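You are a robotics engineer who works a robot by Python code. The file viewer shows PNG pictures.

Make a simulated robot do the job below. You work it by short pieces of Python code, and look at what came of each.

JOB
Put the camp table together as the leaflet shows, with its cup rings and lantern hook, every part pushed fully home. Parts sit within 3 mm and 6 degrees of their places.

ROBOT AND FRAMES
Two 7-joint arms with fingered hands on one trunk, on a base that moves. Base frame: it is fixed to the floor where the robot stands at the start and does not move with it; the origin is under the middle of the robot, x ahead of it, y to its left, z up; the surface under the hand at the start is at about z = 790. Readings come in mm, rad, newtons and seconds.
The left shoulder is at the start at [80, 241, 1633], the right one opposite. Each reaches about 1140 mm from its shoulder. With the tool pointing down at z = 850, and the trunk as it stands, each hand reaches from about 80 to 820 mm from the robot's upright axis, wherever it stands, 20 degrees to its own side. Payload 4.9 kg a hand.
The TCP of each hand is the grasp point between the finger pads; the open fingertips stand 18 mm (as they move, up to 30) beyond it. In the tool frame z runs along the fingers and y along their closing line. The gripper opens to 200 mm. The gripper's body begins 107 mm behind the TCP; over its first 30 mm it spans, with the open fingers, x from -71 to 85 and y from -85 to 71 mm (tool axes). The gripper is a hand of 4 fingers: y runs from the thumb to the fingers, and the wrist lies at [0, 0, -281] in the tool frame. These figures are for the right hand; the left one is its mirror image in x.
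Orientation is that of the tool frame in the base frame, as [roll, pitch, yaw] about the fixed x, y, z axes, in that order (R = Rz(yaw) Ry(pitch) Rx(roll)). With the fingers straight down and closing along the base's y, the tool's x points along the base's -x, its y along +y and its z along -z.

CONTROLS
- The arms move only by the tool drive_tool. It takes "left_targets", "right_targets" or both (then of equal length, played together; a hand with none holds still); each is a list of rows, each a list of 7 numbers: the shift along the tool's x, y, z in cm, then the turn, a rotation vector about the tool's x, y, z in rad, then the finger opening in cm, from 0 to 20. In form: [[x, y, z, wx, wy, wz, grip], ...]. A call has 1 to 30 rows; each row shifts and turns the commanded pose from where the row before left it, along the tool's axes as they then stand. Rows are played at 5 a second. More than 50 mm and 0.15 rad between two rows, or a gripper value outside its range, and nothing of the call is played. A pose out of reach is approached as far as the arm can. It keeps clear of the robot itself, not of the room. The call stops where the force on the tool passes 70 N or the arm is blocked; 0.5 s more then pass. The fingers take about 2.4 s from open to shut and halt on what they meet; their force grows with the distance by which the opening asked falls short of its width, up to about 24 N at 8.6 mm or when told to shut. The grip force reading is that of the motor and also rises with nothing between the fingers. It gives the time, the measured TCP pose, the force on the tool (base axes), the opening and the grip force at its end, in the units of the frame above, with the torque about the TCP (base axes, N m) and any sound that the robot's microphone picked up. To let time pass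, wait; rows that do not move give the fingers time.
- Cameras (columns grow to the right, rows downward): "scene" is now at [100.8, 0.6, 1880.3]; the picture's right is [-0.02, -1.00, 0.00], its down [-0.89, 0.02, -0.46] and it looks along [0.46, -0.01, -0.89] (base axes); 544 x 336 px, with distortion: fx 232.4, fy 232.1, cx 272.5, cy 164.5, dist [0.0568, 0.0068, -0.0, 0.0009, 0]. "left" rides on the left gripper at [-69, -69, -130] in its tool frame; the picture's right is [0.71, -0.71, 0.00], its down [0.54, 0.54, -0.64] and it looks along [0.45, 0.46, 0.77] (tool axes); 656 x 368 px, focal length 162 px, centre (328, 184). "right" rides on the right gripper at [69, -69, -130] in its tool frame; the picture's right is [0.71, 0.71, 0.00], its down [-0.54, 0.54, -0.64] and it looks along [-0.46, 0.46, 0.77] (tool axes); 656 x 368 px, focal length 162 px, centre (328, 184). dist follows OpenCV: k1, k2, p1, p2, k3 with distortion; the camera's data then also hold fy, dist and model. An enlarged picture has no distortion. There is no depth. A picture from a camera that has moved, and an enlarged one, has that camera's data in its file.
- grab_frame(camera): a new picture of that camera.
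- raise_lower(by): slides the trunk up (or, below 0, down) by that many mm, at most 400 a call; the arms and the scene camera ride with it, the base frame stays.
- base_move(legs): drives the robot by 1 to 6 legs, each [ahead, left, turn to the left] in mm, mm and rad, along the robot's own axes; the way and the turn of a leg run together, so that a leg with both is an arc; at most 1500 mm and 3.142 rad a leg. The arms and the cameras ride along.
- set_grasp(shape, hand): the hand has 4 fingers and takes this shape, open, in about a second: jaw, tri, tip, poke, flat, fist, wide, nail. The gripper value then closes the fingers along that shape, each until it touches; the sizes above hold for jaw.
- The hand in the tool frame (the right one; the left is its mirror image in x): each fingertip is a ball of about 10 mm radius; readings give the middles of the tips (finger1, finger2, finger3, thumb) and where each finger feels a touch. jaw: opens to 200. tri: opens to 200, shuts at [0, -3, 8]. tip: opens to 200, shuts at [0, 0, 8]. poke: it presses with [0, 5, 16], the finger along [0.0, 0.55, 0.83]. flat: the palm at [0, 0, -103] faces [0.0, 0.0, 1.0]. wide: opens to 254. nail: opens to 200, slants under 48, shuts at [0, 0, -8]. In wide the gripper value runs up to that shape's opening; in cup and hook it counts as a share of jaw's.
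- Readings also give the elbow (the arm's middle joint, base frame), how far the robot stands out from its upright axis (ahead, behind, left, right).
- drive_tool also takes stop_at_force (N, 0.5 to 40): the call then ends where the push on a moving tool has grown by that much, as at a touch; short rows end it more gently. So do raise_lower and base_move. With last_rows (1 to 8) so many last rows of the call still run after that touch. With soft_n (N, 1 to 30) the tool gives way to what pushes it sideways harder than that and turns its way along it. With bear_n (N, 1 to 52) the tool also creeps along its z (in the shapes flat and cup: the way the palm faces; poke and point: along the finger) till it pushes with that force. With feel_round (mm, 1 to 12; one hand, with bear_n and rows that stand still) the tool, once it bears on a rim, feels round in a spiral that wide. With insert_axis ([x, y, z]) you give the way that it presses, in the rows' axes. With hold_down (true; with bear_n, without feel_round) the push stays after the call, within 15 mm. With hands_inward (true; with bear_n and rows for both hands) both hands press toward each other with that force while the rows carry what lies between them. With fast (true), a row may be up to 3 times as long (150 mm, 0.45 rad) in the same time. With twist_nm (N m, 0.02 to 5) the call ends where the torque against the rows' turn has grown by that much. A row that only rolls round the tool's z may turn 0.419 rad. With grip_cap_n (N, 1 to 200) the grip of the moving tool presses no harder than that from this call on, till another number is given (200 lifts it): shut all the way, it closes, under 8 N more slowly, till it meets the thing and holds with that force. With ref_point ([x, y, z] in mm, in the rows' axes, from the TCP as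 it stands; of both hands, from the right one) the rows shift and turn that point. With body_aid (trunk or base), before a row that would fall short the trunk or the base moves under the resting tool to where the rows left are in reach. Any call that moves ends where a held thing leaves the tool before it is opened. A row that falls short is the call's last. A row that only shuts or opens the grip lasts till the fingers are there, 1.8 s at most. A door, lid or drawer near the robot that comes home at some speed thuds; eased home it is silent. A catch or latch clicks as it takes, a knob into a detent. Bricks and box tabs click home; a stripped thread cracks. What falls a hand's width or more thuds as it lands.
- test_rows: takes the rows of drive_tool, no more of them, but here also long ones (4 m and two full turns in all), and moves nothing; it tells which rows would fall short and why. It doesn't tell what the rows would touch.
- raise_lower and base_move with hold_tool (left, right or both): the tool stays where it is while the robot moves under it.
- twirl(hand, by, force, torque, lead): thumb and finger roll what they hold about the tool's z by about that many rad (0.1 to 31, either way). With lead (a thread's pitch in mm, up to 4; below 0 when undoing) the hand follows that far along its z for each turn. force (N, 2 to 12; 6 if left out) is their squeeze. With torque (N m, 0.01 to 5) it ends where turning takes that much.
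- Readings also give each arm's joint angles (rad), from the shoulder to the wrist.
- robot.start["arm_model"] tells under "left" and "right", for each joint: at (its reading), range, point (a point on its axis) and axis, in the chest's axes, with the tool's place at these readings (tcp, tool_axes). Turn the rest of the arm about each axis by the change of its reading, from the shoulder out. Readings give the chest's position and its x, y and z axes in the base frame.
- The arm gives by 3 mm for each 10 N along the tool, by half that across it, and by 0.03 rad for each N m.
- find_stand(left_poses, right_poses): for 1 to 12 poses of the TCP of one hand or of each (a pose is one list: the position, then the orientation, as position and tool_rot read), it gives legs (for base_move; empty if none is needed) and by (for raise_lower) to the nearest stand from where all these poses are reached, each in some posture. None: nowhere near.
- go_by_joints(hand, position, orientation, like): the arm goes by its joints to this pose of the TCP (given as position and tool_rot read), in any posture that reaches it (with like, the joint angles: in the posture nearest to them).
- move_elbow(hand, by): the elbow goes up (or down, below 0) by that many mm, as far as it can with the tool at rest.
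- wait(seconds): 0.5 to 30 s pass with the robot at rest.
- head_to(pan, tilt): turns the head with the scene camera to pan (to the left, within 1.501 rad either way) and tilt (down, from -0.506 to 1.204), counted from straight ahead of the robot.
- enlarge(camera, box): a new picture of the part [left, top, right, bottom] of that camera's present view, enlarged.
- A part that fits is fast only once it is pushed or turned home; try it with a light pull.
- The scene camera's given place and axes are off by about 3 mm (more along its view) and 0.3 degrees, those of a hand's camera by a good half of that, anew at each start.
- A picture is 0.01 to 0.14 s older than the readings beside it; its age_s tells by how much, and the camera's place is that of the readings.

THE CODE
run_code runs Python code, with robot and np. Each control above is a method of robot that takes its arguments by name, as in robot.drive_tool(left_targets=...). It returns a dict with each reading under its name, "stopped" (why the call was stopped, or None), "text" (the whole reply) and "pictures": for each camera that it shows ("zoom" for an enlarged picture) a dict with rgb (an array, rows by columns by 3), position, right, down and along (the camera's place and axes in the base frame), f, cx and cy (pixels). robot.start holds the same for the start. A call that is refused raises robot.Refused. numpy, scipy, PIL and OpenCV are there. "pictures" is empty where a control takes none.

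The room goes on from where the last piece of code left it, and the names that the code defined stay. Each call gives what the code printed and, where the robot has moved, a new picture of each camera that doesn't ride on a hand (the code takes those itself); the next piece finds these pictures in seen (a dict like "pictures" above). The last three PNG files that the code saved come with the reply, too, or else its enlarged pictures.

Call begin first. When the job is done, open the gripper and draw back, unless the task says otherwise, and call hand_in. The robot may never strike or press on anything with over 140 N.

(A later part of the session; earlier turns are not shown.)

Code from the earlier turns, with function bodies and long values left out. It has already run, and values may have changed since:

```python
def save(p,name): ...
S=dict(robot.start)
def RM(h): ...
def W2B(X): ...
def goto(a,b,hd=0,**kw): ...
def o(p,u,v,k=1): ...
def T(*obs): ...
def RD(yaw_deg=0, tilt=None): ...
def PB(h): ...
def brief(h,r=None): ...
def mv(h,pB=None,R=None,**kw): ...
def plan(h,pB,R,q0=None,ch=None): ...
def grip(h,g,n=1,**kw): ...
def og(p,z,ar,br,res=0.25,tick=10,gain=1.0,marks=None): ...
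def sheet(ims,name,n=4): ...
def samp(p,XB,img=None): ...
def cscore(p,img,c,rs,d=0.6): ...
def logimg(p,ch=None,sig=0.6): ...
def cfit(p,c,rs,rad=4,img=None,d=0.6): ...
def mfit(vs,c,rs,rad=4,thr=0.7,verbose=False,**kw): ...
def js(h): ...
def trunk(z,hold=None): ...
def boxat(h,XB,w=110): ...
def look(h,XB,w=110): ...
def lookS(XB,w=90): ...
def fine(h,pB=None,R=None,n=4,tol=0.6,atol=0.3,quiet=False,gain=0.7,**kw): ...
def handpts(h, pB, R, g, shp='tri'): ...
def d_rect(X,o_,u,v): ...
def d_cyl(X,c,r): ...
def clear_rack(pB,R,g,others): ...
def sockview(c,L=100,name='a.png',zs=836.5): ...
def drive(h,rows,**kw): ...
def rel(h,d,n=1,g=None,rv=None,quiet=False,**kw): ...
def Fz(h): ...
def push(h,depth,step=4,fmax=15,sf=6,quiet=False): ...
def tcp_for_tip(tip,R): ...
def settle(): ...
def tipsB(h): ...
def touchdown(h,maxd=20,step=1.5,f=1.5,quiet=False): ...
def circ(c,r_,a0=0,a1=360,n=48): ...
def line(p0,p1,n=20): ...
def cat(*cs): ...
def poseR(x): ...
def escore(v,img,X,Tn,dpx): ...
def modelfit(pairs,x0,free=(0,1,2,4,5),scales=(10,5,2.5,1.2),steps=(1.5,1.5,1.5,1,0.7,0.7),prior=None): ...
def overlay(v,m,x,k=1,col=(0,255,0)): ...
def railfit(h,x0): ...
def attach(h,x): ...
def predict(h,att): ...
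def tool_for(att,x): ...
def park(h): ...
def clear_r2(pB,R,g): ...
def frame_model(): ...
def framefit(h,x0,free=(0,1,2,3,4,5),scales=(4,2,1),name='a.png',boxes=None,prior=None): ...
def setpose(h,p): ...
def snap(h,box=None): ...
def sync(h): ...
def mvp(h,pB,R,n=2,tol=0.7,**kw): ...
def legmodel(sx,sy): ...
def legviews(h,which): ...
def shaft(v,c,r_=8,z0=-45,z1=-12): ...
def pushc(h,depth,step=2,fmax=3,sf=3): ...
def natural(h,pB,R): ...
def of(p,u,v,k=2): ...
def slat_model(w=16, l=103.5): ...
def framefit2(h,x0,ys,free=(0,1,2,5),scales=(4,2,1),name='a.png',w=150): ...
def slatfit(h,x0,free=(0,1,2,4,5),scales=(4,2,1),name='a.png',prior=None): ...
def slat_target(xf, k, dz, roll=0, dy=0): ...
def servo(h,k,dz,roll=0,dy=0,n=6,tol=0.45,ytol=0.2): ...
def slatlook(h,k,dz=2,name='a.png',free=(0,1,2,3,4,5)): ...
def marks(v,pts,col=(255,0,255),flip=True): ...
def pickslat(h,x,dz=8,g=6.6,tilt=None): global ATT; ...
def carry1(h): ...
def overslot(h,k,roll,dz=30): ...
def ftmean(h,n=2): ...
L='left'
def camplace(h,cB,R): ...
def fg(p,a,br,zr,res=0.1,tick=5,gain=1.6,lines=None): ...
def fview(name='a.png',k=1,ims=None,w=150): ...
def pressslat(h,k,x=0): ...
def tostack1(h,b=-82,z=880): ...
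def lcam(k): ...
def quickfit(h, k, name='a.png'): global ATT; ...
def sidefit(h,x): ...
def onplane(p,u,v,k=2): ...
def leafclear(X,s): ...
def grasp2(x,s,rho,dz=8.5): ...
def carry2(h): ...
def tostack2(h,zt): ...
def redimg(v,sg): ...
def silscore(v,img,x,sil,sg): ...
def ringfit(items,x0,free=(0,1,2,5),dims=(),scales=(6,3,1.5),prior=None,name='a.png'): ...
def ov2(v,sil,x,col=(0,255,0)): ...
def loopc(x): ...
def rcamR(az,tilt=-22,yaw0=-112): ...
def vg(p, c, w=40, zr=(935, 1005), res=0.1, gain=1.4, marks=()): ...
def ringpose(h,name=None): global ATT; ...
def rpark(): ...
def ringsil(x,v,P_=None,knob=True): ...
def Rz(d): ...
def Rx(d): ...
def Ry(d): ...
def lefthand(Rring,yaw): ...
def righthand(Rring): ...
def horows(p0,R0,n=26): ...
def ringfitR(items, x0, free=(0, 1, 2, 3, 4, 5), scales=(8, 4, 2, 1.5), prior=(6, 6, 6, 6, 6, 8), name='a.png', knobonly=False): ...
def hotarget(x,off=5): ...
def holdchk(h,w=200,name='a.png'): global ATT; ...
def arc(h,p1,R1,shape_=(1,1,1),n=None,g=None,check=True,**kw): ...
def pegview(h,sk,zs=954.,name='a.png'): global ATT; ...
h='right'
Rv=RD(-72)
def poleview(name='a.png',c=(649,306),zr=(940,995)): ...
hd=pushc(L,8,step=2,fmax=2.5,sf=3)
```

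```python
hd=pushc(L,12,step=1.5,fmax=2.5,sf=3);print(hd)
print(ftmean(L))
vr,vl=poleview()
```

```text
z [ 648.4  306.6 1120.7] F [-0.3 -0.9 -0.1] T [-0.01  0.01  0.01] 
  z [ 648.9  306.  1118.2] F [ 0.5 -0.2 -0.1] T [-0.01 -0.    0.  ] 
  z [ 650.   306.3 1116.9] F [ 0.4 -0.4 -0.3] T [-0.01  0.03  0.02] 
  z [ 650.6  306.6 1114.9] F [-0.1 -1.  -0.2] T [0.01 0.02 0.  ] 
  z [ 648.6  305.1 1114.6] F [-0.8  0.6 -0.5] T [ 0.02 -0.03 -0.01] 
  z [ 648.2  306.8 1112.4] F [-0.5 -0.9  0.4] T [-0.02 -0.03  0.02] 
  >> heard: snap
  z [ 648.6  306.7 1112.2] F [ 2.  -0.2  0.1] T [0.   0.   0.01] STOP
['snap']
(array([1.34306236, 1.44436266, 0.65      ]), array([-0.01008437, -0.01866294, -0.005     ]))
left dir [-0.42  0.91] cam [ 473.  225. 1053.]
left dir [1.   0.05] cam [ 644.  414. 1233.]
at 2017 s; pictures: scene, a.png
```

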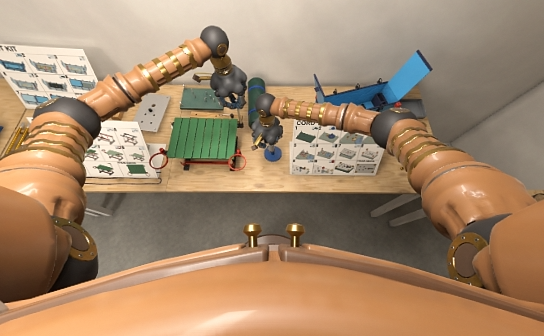

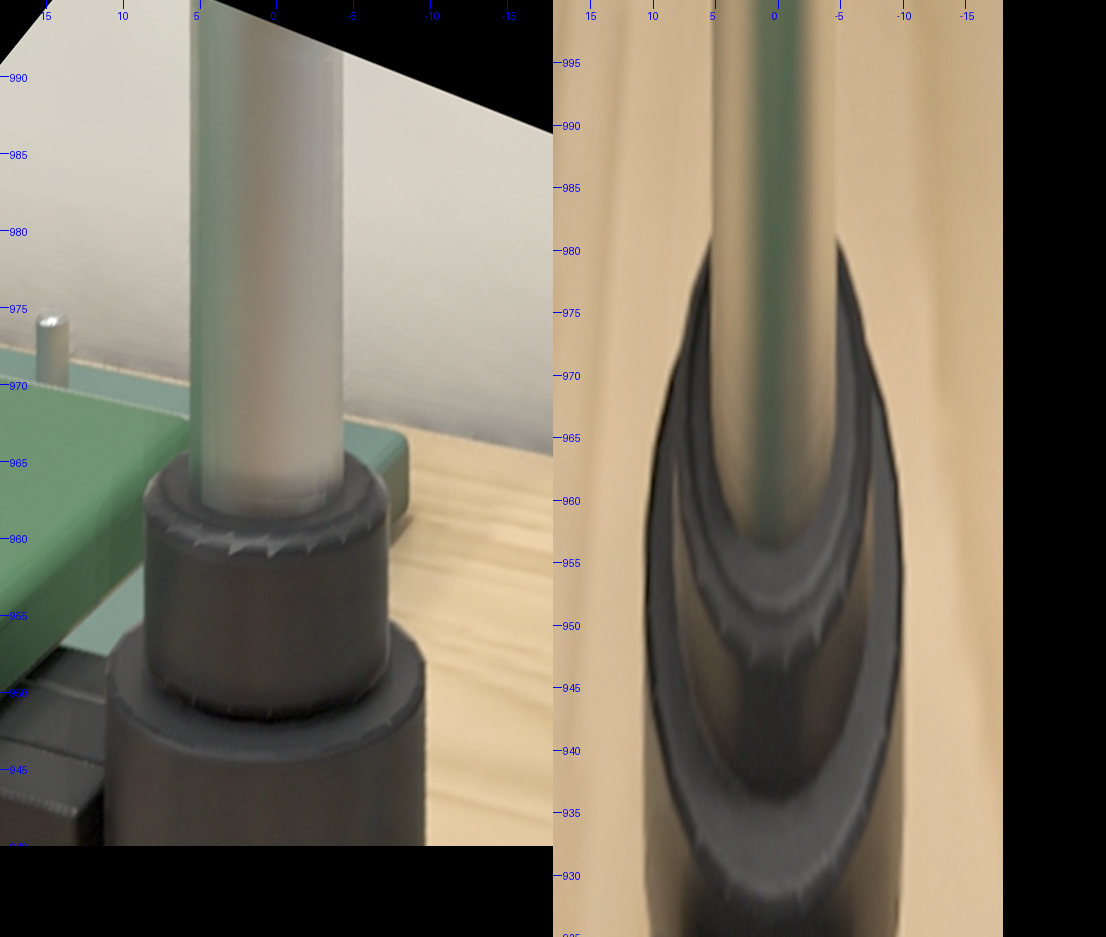

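```python
grip(L,3.0,4);brief(L)
rel(L,[0,0,50],5,stop_at_force=3)
sync(L);vt=look(L,[649,306,1123],80);save(vt,'a.png')
rel(L,[0,0,30],2)
```

```text
left B [ 648.5  306.  1112.1] yaw,tb,ta [134.58  -2.14  -4.57] F [-0.3 -0.1  0.3] T [ 0.01  0.   -0.01] w 29.3 gf 0.1 stop None
left B [ 647.9  305.5 1160.4] yaw,tb,ta [134.47  -2.13  -4.58] F [-0.3 -0.9  0.1] T [-0.05  0.02  0.  ] w 29.3 gf 0.1 stop None
left B [ 648.1  306.  1190.6] yaw,tb,ta [134.58  -2.14  -4.57] F [ 0.2 -0.5 -0.4] T [-0.02  0.    0.03] w 29.3 gf 0.1 stop None
at 2022 s; pictures: scene, a.png
```

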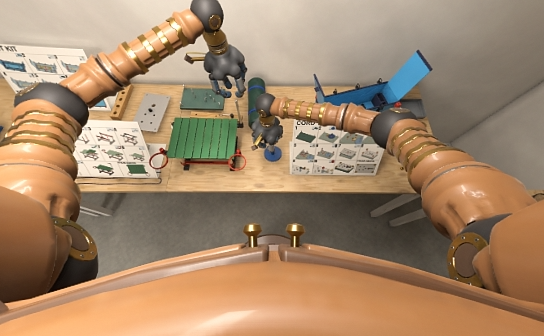

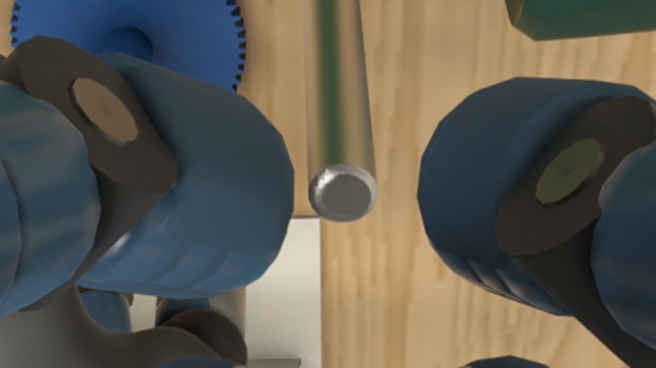

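```python
mv(h,[545,175,1130],Rv,step=25,stop_at_force=4)
arc(h,[490,-80,1250],RD(-70))
arc(L,[715,400,1200],RD(-180))
r=goto(-10,230);print(r['stopped'])
brief(L);brief(h)
trunk(1520);brief(L);brief(h);js(L);js(h)
sync(L);v=look(L,[792,410,830],110);save(v,'a.png')
```

```text
right B [ 543.8  175.3 1129.8] yaw,tb,ta [-72.11  -0.1   -0.03] F [ 0.7 -0.4  0.6] T [ 0.01 -0.02  0.03] w 14.6 gf 0.0 stop None
right B [ 493.1  -79.8 1249.2] yaw,tb,ta [-69.99  -0.08  -0.15] F [-0.1 -0.1  0.6] T [-0.   -0.02  0.02] w 14.6 gf 0.1 stop None
right [1.047, 1.251, -1.621, 2.168, 1.272, -1.707, 0.757] elbow [ 267. -428. 1487.]
left B [ 713.1  402.7 1201.6] yaw,tb,ta [179.83   0.06  -0.26] F [-0.4 -0.2  0.3] T [ 0.   -0.01  0.01] w 29.3 gf 0.1 stop None
left [0.691, 1.15, -1.372, 1.429, 1.126, -1.684, -0.904] elbow [ 360.  631. 1454.]
base [ -3.016 237.766   0.003] None
None
left B [ 771.8  481.  1198.3] yaw,tb,ta [-179.83    0.17   -0.44] F [-0.4  0.4 -0.6] T [-0.02 -0.03  0.  ] w 29.3 gf 0.1 stop None
right B [ 552.8   -0.5 1251.1] yaw,tb,ta [-69.82   0.15  -0.36] F [0.1 0.  0.3] T [-0.03  0.03  0.04] w 14.6 gf 0.0 stop None
chest [66.0, 220.5, 1524.2] None
left B [ 768.9  476.  1094.2] yaw,tb,ta [-179.94   -0.06   -0.26] F [ 0.7 -0.4  0.9] T [-0.02 -0.02  0.01] w 29.3 gf 0.1 stop None
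right B [ 548.1   -5.9 1143.9] yaw,tb,ta [-69.76  -0.16  -0.  ] F [-0.2 -0.2 -0.8] T [0.03 0.01 0.  ] w 14.6 gf 0.1 stop None
left [0.689, 1.148, -1.374, 1.426, 1.124, -1.681, -0.906] elbow [ 414.  702. 1348.]
right [1.045, 1.255, -1.618, 2.166, 1.276, -1.707, 0.757] elbow [ 326. -351. 1382.]
at 2042 s; pictures: scene, a.png
```

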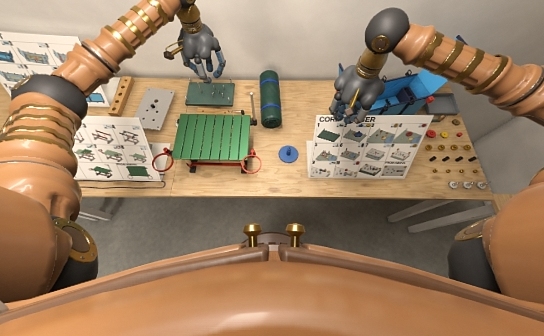

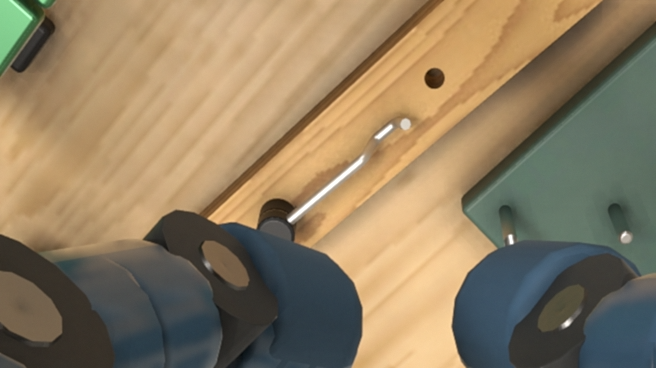

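```python
grip(L,7,3)
V=[]
for pB,R in [([790,470,990],RD(-150)),([795,500,935],RD(-225)),([795,430,930],RD(-260))]:
    rr=arc(L,pB,R,stop_at_force=None) if False else arc(L,pB,R)
    if rr is None or rr['stopped']: break
    sync(L);V.append(look(L,[790,395,828],70))
sheet([v['rgb'] for v in V],'a.png',2)
```

```text
left B [788.6 468.5 988.6] yaw,tb,ta [-149.92    0.32   -0.02] F [ 0.5 -0.5  0. ] T [0.   0.   0.02] w 69.5 gf 0.1 stop None
left [0.597, 1.03, -1.356, 1.215, 0.995, -1.562, -0.489] elbow [ 415.  657. 1302.]
left B [795.8 500.7 934.8] yaw,tb,ta [135.14  -0.19  -0.06] F [-0.1 -0.3  0.2] T [-0.01  0.02 -0.01] w 69.5 gf 0.0 stop None
left [0.609, 1.08, -1.529, 1.093, 1.11, -1.379, -1.841] elbow [ 423.  667. 1314.]
left B [791.5 431.3 931. ] yaw,tb,ta [100.13  -0.11  -0.1 ] F [-0.   0.1 -0.6] T [ 0.   -0.01  0.  ] w 69.5 gf 0.0 stop None
left [0.517, 1.103, -1.581, 1.094, 1.152, -1.349, -2.342] elbow [ 441.  633. 1320.]
at 2054 s; pictures: scene, a.png
```

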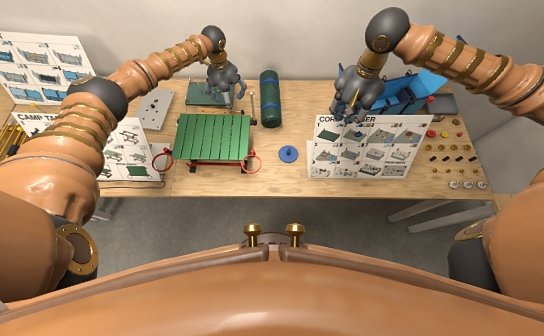

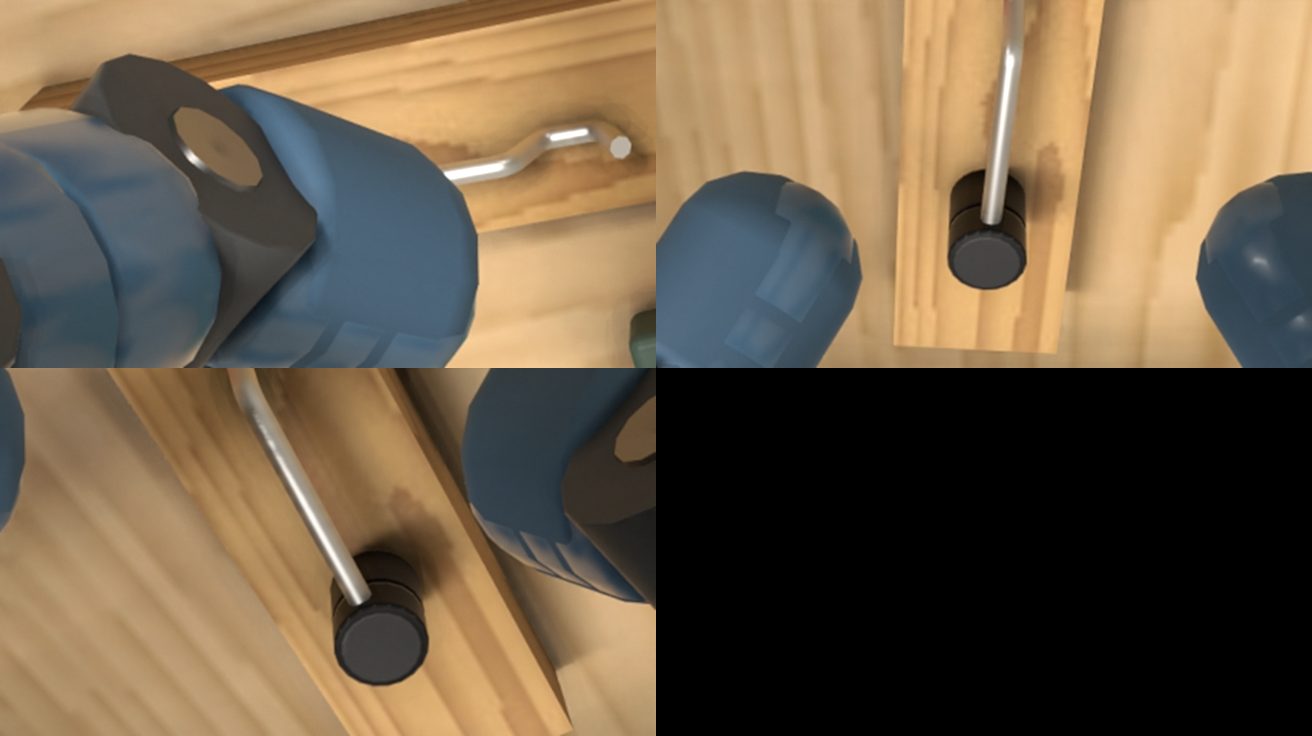

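```python
ct,res=T(o(V[1],987-656,259,1),o(V[2],381.5,642-368,1));print(ct,res)
mv(L,[790,392,915],RD(-229.5));sync(L)
v4=look(L,[790,400,828],90)
c4,s=cfit(v4,[789.5,381,837],[(8,-1)],rad=4);print(c4,s)
sheet([vg(V[1],ct,16,(800,850),0.07,gain=2.0),vg(V[2],ct,16,(800,850),0.07,gain=2.0),og(v4,833,(770,815),(365,460),res=0.14,tick=10,gain=1.6)],'a.png',3)
save(v4,'b.png')
```

```text
[789.7 378.  833.5] [0.83, 0.83]
left B [789.2 393.1 913.4] yaw,tb,ta [130.38   0.05   0.11] F [-0.8  0.6 -0.4] T [0.02 0.04 0.01] w 69.5 gf 0.0 stop None
[792.1774353  380.03907776 837.        ] 0.35369929671287537
left dir [ 1.   -0.03] cam [ 795.  597. 1063.]
left dir [ 0.91 -0.41] cam [ 849.  510. 1060.]
at 2055 s; pictures: scene, b.png
```

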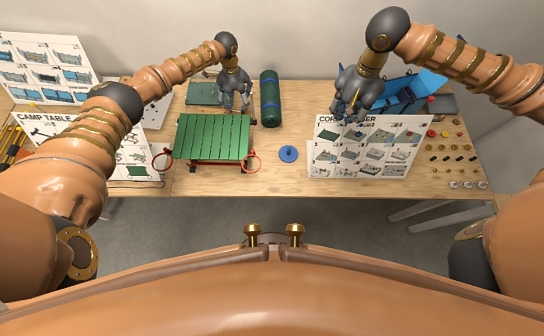

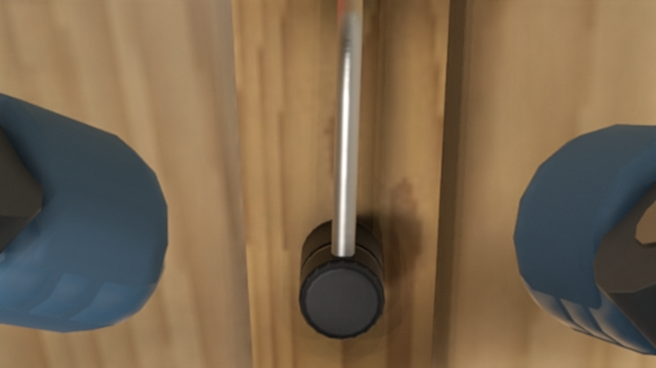

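```python
ct,res=T(o(V[1],987-656,259,1),o(V[2],381.5,642-368,1),o(v4,342,299,1));print(ct,res)
ims=[vg(V[1],ct,16,(800,850),0.08,gain=2.0),vg(V[2],ct,16,(800,850),0.08,gain=2.0),og(v4,833,(770,815),(365,440),res=0.14,tick=10,gain=1.6)]
print([i.shape for i in ims])
sheet(ims,'c.png',3)
```

```text
[790.2 378.8 834.5] [0.7, 1.07, 0.57]
left dir [ 1.   -0.02] cam [ 795.  597. 1063.]
left dir [ 0.91 -0.41] cam [ 849.  510. 1060.]
[(625, 400, 3), (625, 400, 3), (321, 535, 3)]
at 2055 s; pictures: c.png
```

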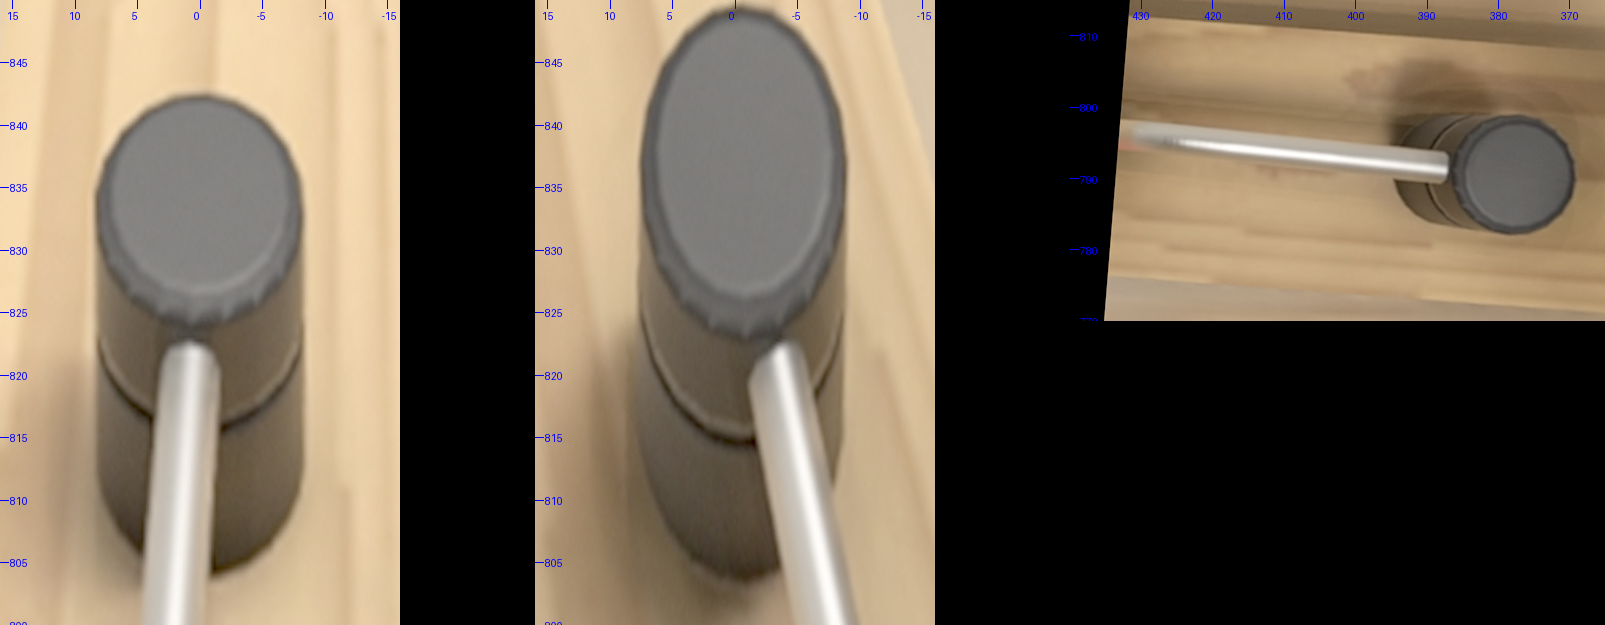

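```python
HK=np.array([790.2,378.8,834.5]);Rh=RD(-230.5)
grip(L,3.4,3)
r=mv(L,HK+[0,0,30],Rh,step=12,stop_at_force=3)
sync(L);v5=look(L,HK,90)
print(tipsB(L).mean(0))
c5,s=cfit(v5,HK,[(8.2,1)],rad=3);print(c5,s)
sheet([v5['rgb'],og(v5,834,(765,815),(355,410),res=0.12,tick=5,gain=1.6,marks=[(c5[0],c5[1],8.2)])],'a.png',2);js(L)
```

```text
left B [790.3 378.1 864.5] yaw,tb,ta [129.18  -0.16   0.13] F [ 0.1  0.4 -0.8] T [-0.01  0.01  0.04] w 32.6 gf 0.0 stop None
[791.00656745 376.19392221 856.29447131]
[789.10563383 376.97007275 834.5       ] 0.6421211361885071
left [0.368, 1.014, -1.52, 0.922, 1.08, -1.274, -1.847] elbow [ 443.  571. 1284.]
at 2060 s; pictures: scene, a.png
```

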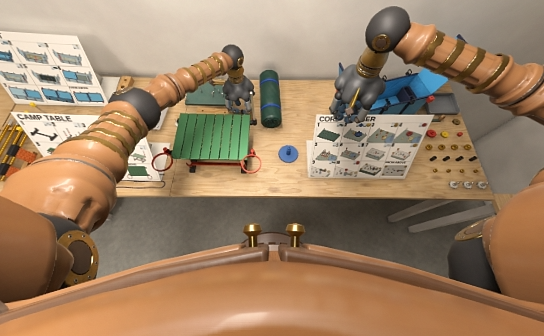

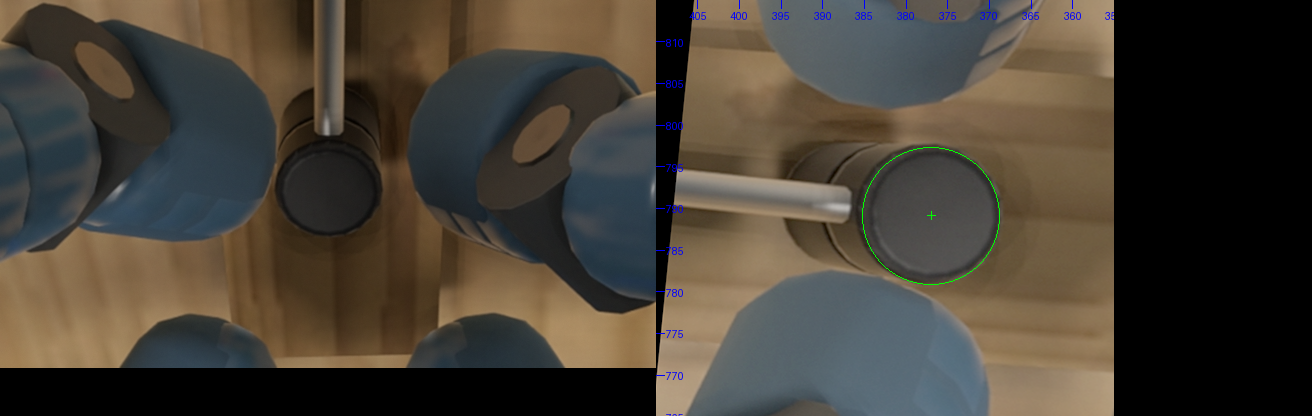

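```python
rel(L,[-1.7,0.4,0],1)
r=rel(L,[0,0,-27.5],7,stop_at_force=2.5)
sync(L);v5=look(L,HK,90)
print(tipsB(L).round(1),tipsB(L).mean(0))
c5,s=cfit(v5,HK+[-1,-1,0],[(8.2,1)],rad=3);print(c5,s)
sheet([v5['rgb'],og(v5,834,(765,815),(355,410),res=0.12,tick=5,gain=1.6,marks=[(c5[0],c5[1],8.2)])],'a.png',2)
```

```text
left B [788.6 377.9 864.9] yaw,tb,ta [129.18  -0.23   0.04] F [-0.   0.5  0.7] T [ 0.02  0.02 -0.01] w 32.6 gf 0.1 stop None
left B [790.3 378.6 837.7] yaw,tb,ta [129.18  -0.07   0.06] F [-0.2  0.2  0.5] T [-0.   -0.03 -0.02] w 32.6 gf 0.0 stop None
[[774.4 397.1 830.8]
 [770.4 358.7 829.4]
 [808.8 356.5 830. ]
 [811.8 393.3 829.5]] [791.33945697 376.41019379 829.92604681]
[790.3305872  377.58110857 834.5       ] 0.5416338443756104
at 2063 s; pictures: scene, a.png
```

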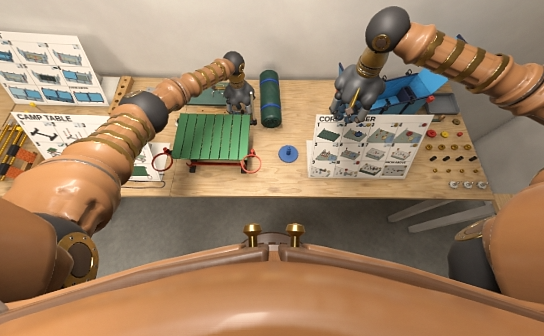

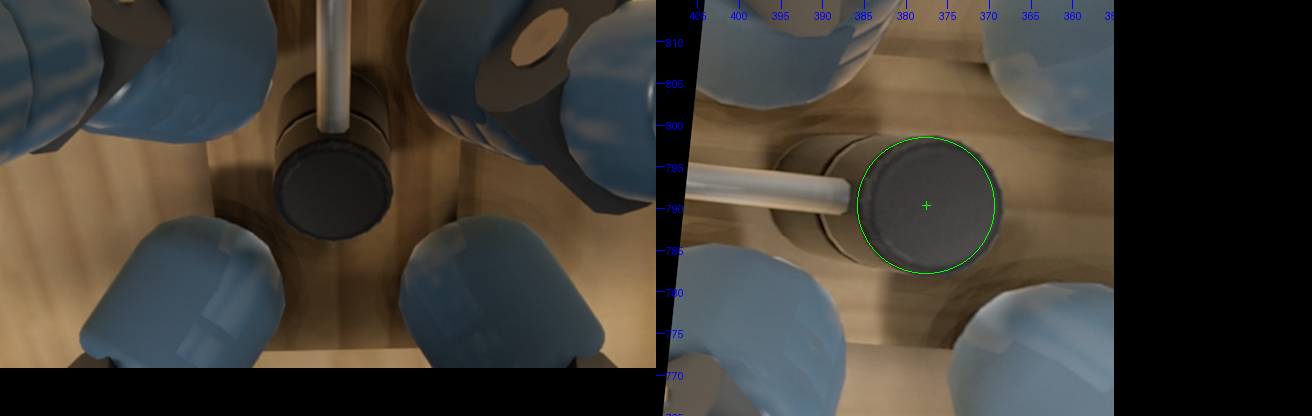

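```python
rel(L,[-1.0,0.3,-0.8],1,stop_at_force=2.5)
r=grip(L,0,5,grip_cap_n=20);brief(L);print(tipsB(L).round(1));print(ftmean(L));print(S['left_touch'])
sync(L);v6=look(L,HK+[0,20,0],130);save(v6,'a.png')
```

```text
left B [787.8 377.1 836.6] yaw,tb,ta [129.18  -0.16   0.13] F [-0.5  0.4  0.3] T [-0.02 -0.01 -0.01] w 32.6 gf 0.1 stop None
left B [787.9 377.3 836.7] yaw,tb,ta [129.18  -0.16   0.13] F [ 0.6 -0.1  0.3] T [-0.01  0.02  0.01] w 10.8 gf 19.7 stop None
[[777.3 389.9 828.6]
 [775.5 366.5 828.8]
 [797.  366.6 829.1]
 [798.6 386.5 828.3]]
(array([ 0.49265908, -0.42695085,  0.3       ]), array([ 0.02345416, -0.00865461,  0.02      ]))
[[-10.1, 0.2, 7.4], [0.3, 9.2, 8.4], [7.1, 0.1, 8.7], [-1.1, -8.2, 7.4]]
at 2067 s; pictures: scene, a.png
```

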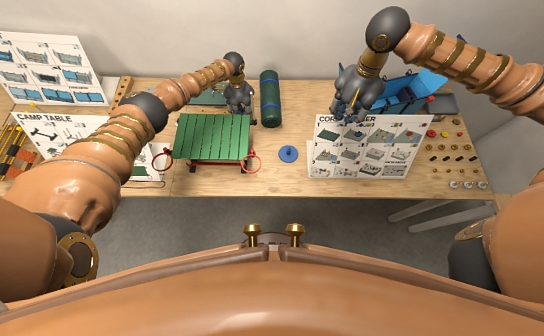

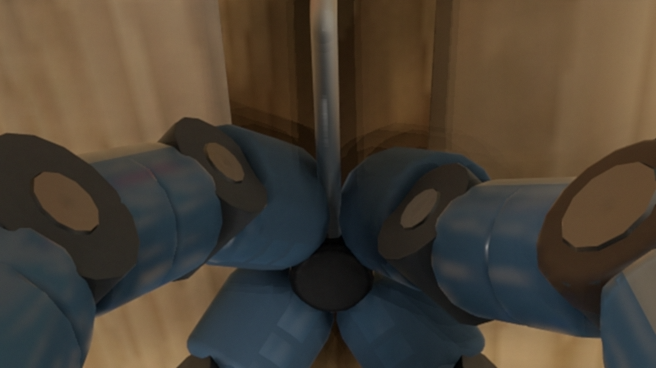

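```python
for i in range(3):
    r=rel(L,[0,0,7],2,stop_at_force=4)
    if r['stopped']: break
if not r['stopped']: r=rel(L,[0,0,30],4,stop_at_force=4)
sync(L);v7=look(L,PB(L)+[0,30,-20],200);save(v7,'a.png');print(S['left_touch'])
```

```text
left B [786.2 377.7 842.2] yaw,tb,ta [129.18  -0.23   0.04] F [ 0.1 -0.5 -0.3] T [ 0.01  0.02 -0.02] w 10.6 gf 20.0 stop None
left B [787.  378.1 851.2] yaw,tb,ta [129.29  -0.19   0.01] F [ 0.6 -0.   0.3] T [-0.02  0.   -0.03] w 10.6 gf 20.0 stop None
left B [786.4 377.9 857.6] yaw,tb,ta [129.29  -0.11   0.09] F [-0.1 -0.1  0.2] T [-0.03 -0.03 -0.01] w 10.6 gf 19.6 stop None
left B [787.6 378.1 889.1] yaw,tb,ta [129.12  -0.19   0.  ] F [ 0.8 -0.8 -0.3] T [0.06 0.01 0.  ] w 10.6 gf 20.3 stop None
[[-10.2, 0.3, 6.7], [-0.8, 9.3, 7.8], [6.9, 0.8, 8.2], [-0.2, -8.0, 7.3]]
at 2072 s; pictures: scene, a.png
```

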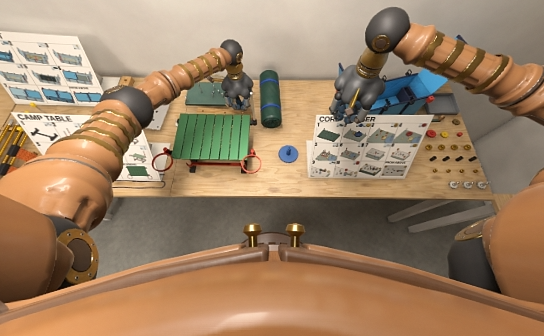

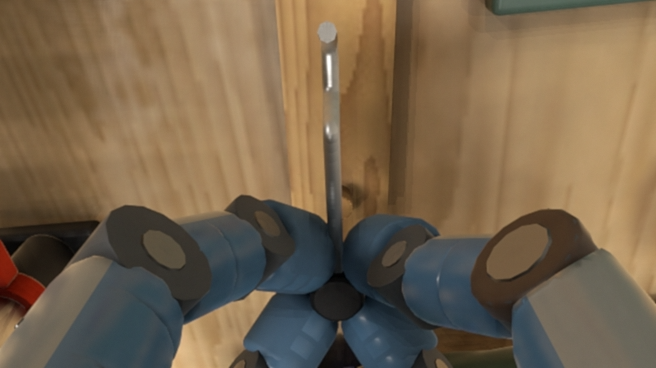

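```python
def onz(p,u,v,z):
    C=W2B(p['position']);d=W2B(np.array(p['along'])+np.array(p['right'])*(u-p['cx'])/p['f']+np.array(p['down'])*(v-p['cy'])/p['f'])
    return C+d*(z-C[2])/d[2]
zt=PB(L)[2]
c_=onz(v7,337,298,zt-1.5);t_=onz(v7,327.5,33,zt-7)
print(c_,t_,np.degrees(np.arctan2(-(t_-c_)[0],(t_-c_)[1])),PB(L))
mv(L,[790,400,1000],Rh,step=15)
sync(L);v8=look(L,[790,385,815],110);save(v8,'a.png')
trunk(1630)
mv(L,[770,400,1190],Rh,step=15);js(L);brief(h)
```

```text
[786.4547374  378.68870577 886.52766714] [791.3475901  449.10718907 881.02766714] -3.9746662462043214 [786.91886162 377.58410813 888.02766714]
left B [ 789.9  401.7 1000.8] yaw,tb,ta [129.69   0.17   0.15] F [0.4 1.1 1. ] T [-0.01  0.04 -0.01] w 10.5 gf 20.7 stop None
chest [67.3, 220.9, 1627.2] None
left B [ 770.1  399.9 1191.7] yaw,tb,ta [129.35  -0.28  -0.29] F [-0.8  0.1  0.2] T [ 0.02 -0.    0.  ] w 10.9 gf 20.4 stop None
left [0.585, 1.21, -1.466, 1.408, 1.194, -1.6, -1.66] elbow [ 445.  669. 1477.]
right B [ 548.    -6.4 1251.1] yaw,tb,ta [-69.76  -0.05  -0.04] F [-0.6 -0.5 -0.3] T [-0.01  0.02  0.03] w 14.6 gf 0.1 stop None
at 2078 s; pictures: scene, a.png
```

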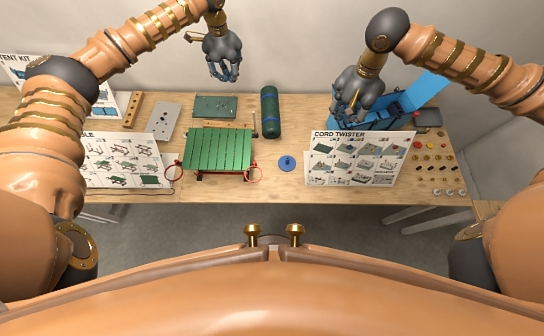

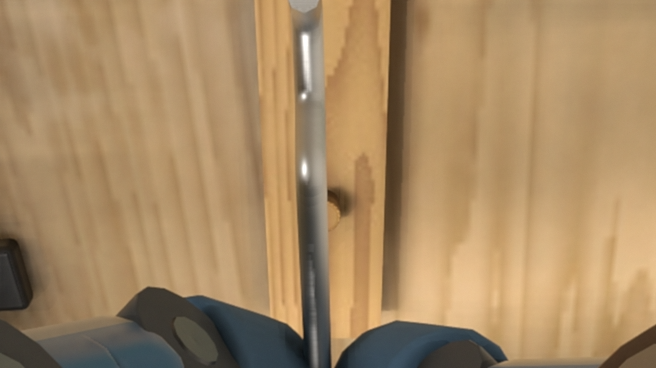

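```python
Rk=RD(-227.7)
arc(L,[649,306,1180],Rk)
R0v=rcamR(0);pv=camplace(h,[465,300,1135],R0v);print(pv)
def gap(pR,RR):
    X1,s1=handpts('right',pR,RR,15);X2,s2=handpts('left',PB(L)+[0,0,-50],RM(L),30)
    return (np.linalg.norm(X1[:,None]-X2[None],axis=2)-s1[:,None]-s2[None]).min().round(1)
print(gap(pv,R0v))
q=plan(h,pv,R0v,S['right_joint angles'])
R9v=rcamR(90);pv9=camplace(h,[649,120,1135],R9v);print(pv9,gap(pv9,R9v));q=plan(h,pv9,R9v,S['right_joint angles'])
```

```text
left B [ 647.8  306.5 1177.9] yaw,tb,ta [132.39   0.04   0.27] F [-0.1  0.2  0.2] T [-0.01 -0.01  0.  ] w 10.5 gf 19.7 stop None
left [0.588, 1.115, -1.531, 1.749, 1.121, -1.684, -1.278] elbow [ 432.  661. 1434.]
[ 548.81536461  210.81798298 1029.18244907]
53.6
q [ 0.78  0.69 -1.88  1.96  0.29 -1.57  1.64] err 0.0 0.0 elbow [ 299. -178. 1274.] wrist [ 444.  211. 1289.]
[ 738.18201702  203.81536461 1029.18244907] 56.5
q [ 0.5   1.   -1.57  1.22  1.33 -1.13 -0.51] err 0.0 0.0 elbow [ 426. -157. 1387.] wrist [ 738.   99. 1289.]
at 2080 s; pictures: scene
```

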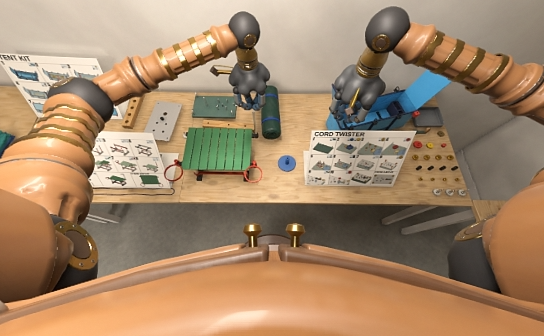

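```python
arc(h,pv9+[0,-15,110],R9v)
mv(h,pv9,R9v,step=20,stop_at_force=4)
rel(L,[0,0,-18],4,stop_at_force=2)
def hookview(name='a.png',c=(649,306),zr=(1105,1165),w=22):
    sync(L);sync(h)
    vr=look(h,[c[0],c[1],1135],120);vl=look(L,[c[0],c[1],1128],110)
    sheet([vg(vr,c,w,zr,0.07,gain=1.9),(255*(vl['rgb']/255.)**(1/1.6)).astype(np.uint8)],name,2);return vr,vl
vr,vl=hookview()
```

```text
right B [ 739.4  190.2 1139. ] yaw,tb,ta [-22.03   0.18  21.71] F [0.7 0.  1. ] T [ 0.01 -0.02 -0.02] w 14.6 gf 0.1 stop None
right [0.59, 1.114, -1.534, 1.438, 1.368, -1.264, -0.382] elbow [ 432. -195. 1430.]
right B [ 738.2  203.9 1029.5] yaw,tb,ta [-22.23   0.04  22.18] F [ 0.8 -0.2 -0.3] T [0.   0.03 0.01] w 14.6 gf 0.1 stop None
left B [ 648.2  307.5 1160.8] yaw,tb,ta [132.39   0.04   0.27] F [-0.1 -0.3 -0.4] T [ 0.03 -0.02  0.  ] w 10.9 gf 20.0 stop None
left dir [-1.  0.] cam [ 649.  119. 1135.]
at 2091 s; pictures: scene, a.png
```

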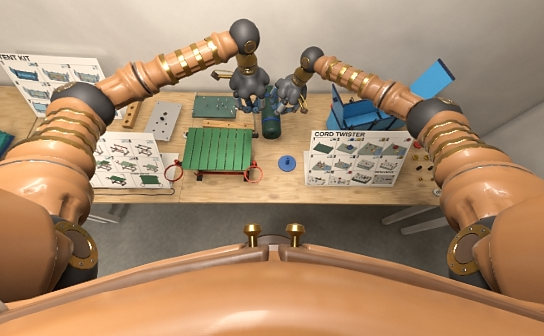

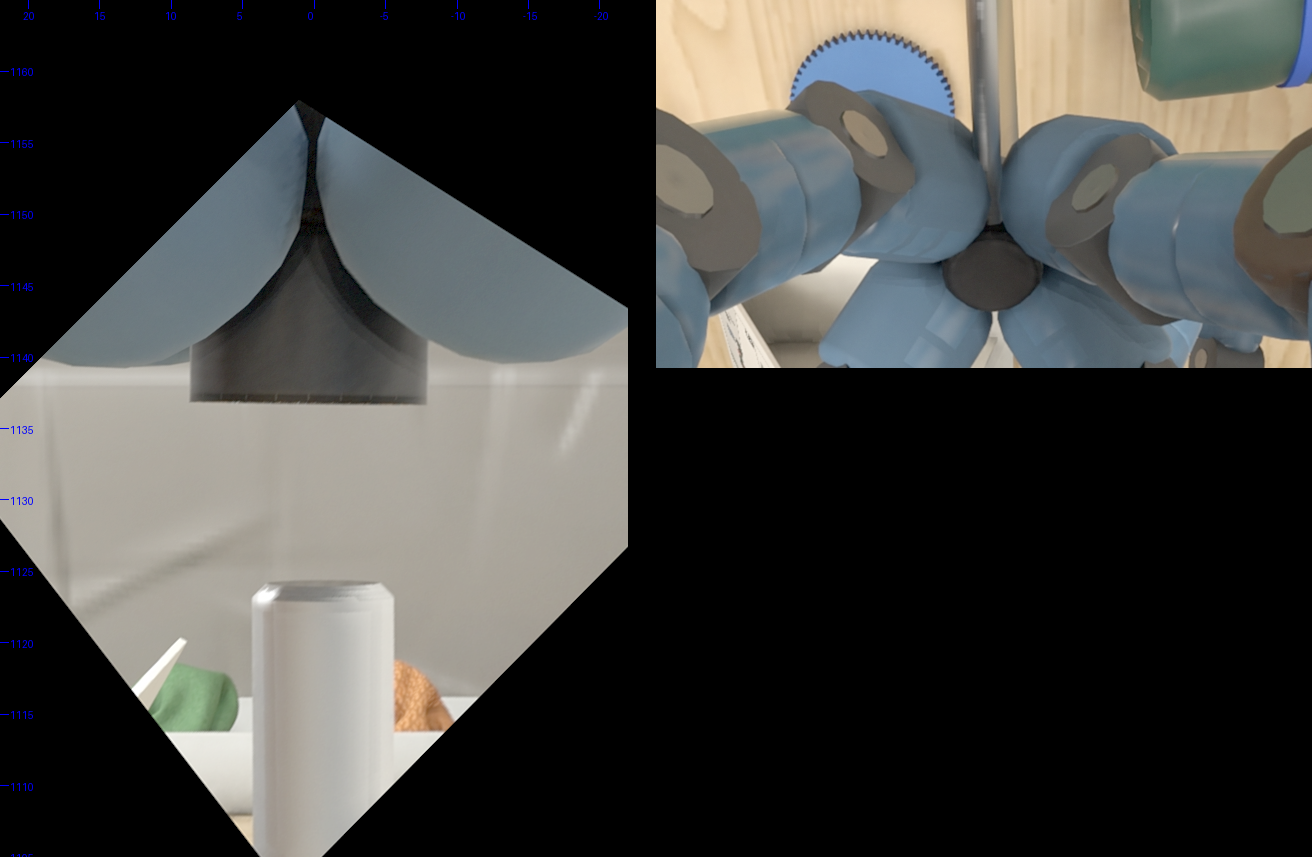

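```python
rel(L,[1.0,0,-9],3,stop_at_force=2)
vr,vl=hookview(zr=(1108,1150))
```

```text
left B [ 649.6  307.7 1150.7] yaw,tb,ta [132.39   0.09   0.23] F [ 0.2  0.2 -0.1] T [-0.    0.01  0.02] w 10.9 gf 19.8 stop None
left dir [-1.  0.] cam [ 649.  119. 1135.]
at 2094 s; pictures: scene, a.png
```

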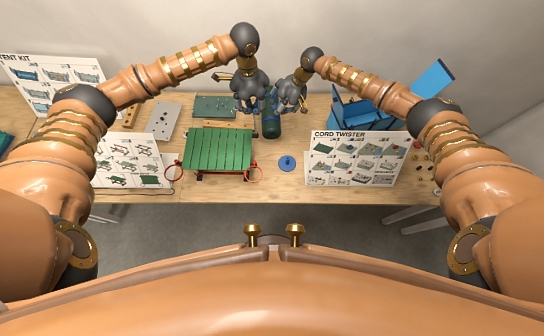

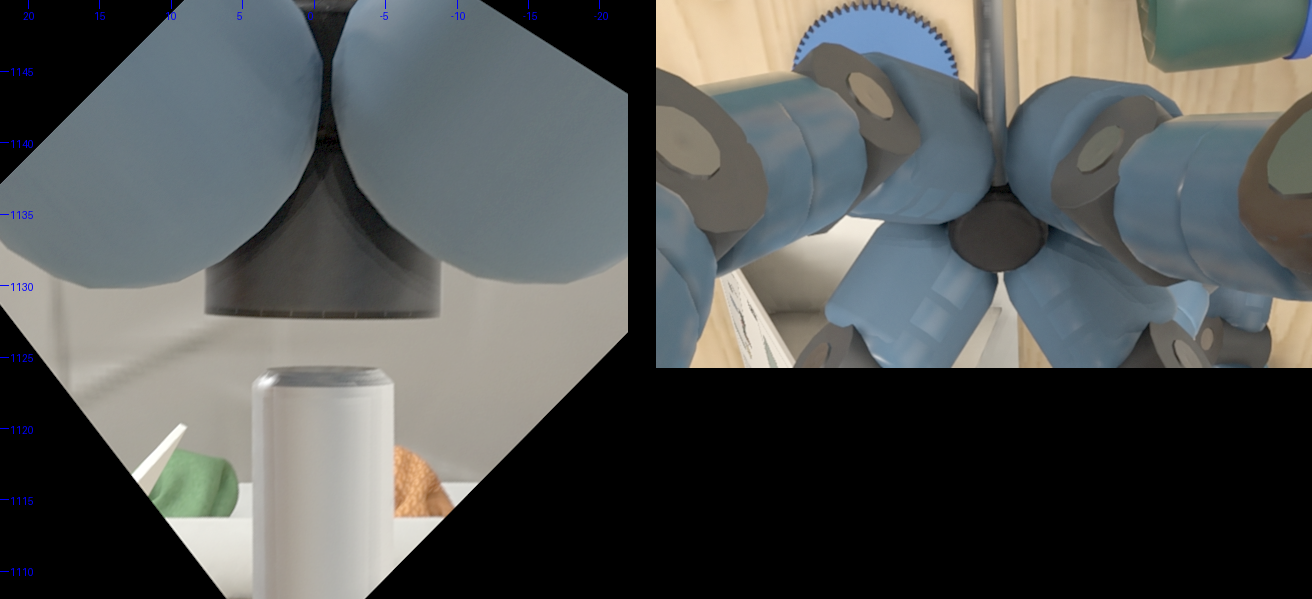

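```python
def vpose(az,z=1135,d=186):
    R=rcamR(az);c=[649-d*np.cos(np.radians(az)),306-d*np.sin(np.radians(az)),z];return camplace(h,c,R),R
for az,z in ((90,1135),(75,1175),(55,1190),(35,1190),(15,1175),(0,1135)):
    p_,R_=vpose(az,z);X,s=handpts('right',p_,R_,15)
    print(az,p_.round(),gap(p_,R_),(d_rect(X,[455.7,70,794],[150,0,261],[0,-420,0])-s).min().round(1))
for az,z in ((75,1175),(55,1190),(35,1190),(15,1175),(0,1135)):
    p_,R_=vpose(az,z);rr=arc(h,p_,R_)
    if rr is None or rr['stopped']: break
vr,vl=hookview(zr=(1108,1150),w=26)
```

```text
90 [ 738.  204. 1029.] 52.6 87.5
75 [ 709.  184. 1069.] 46.4 79.1
55 [ 663.  171. 1084.] 40.3 64.9
35 [ 616.  174. 1084.] 26.6 61.8
15 [ 573.  193. 1069.] 29.8 82.5
0 [ 547.  217. 1029.] 51.1 114.4
right B [ 708.   184.4 1068.8] yaw,tb,ta [-35.83  -5.89  21.44] F [ 1.2 -0.1 -0.3] T [ 0.   -0.01 -0.02] w 14.6 gf 0.0 stop None
right [0.693, 0.991, -1.632, 1.546, 1.15, -1.15, -0.072] elbow [ 386. -213. 1380.]
right B [ 663.2  172.7 1084.4] yaw,tb,ta [-55.1  -12.42  17.94] F [-0.1 -0.3 -0.1] T [-0.04 -0.01 -0.03] w 14.6 gf 0.0 stop None
right [0.827, 0.923, -1.688, 1.796, 0.897, -1.232, 0.421] elbow [ 344. -242. 1357.]
right B [ 614.4  171.8 1084.8] yaw,tb,ta [-74.79 -17.77  13.15] F [-1.3  0.4  0.7] T [-0.02 -0.04 -0.02] w 14.6 gf 0.1 stop None
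right [0.916, 0.803, -1.749, 1.974, 0.63, -1.379, 0.843] elbow [ 300. -238. 1311.]
right B [ 575.6  193.8 1067.8] yaw,tb,ta [-96.   -21.03   6.13] F [-0.9 -0.5 -0.2] T [-0.02  0.   -0.01] w 14.6 gf 0.0 stop None
right [0.902, 0.649, -1.792, 2.03, 0.363, -1.548, 1.215] elbow [ 271. -192. 1266.]
right B [ 547.3  217.4 1030.5] yaw,tb,ta [-111.8   -22.25    0.24] F [ 0.5  0.4 -0.2] T [ 0.02 -0.03  0.02] w 14.6 gf 0.0 stop None
right [0.871, 0.52, -1.838, 1.977, 0.161, -1.616, 1.466] elbow [ 240. -144. 1234.]
left dir [0.01 1.  ] cam [ 463.  307. 1135.]
at 2103 s; pictures: scene, a.png
```

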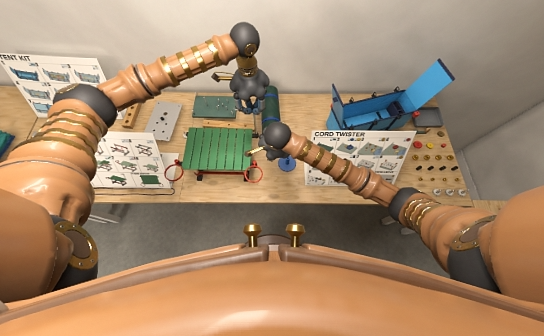

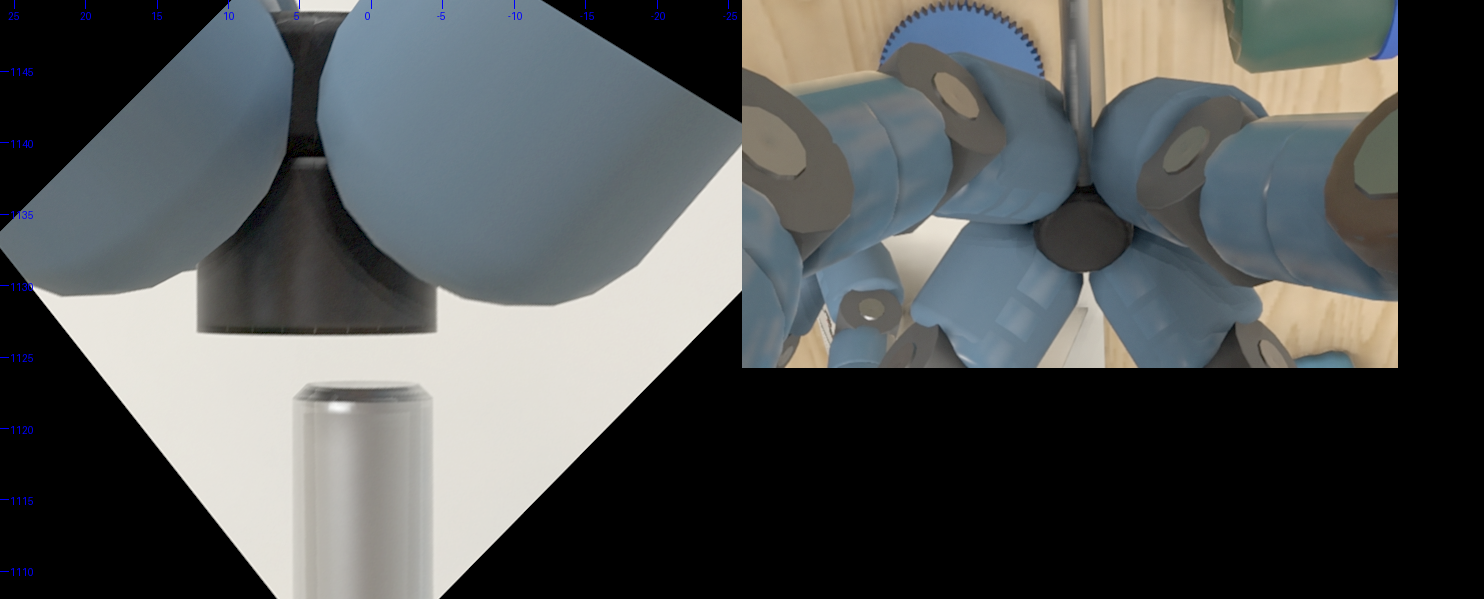

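```python
rel(L,[0,-3.2,-1.5],3,stop_at_force=2)
vr,vl=hookview(zr=(1108,1150),w=26)
v9=look(L,[640,420,1000],330);save(v9,'b.png')
```

```text
left B [ 650.4  305.4 1149.6] yaw,tb,ta [132.39   0.04   0.27] F [0.2 0.6 0. ] T [-0.02  0.03 -0.01] w 11.4 gf 20.0 stop None
left dir [0.01 1.  ] cam [ 463.  307. 1135.]
at 2105 s; pictures: scene, a.png, b.png
```

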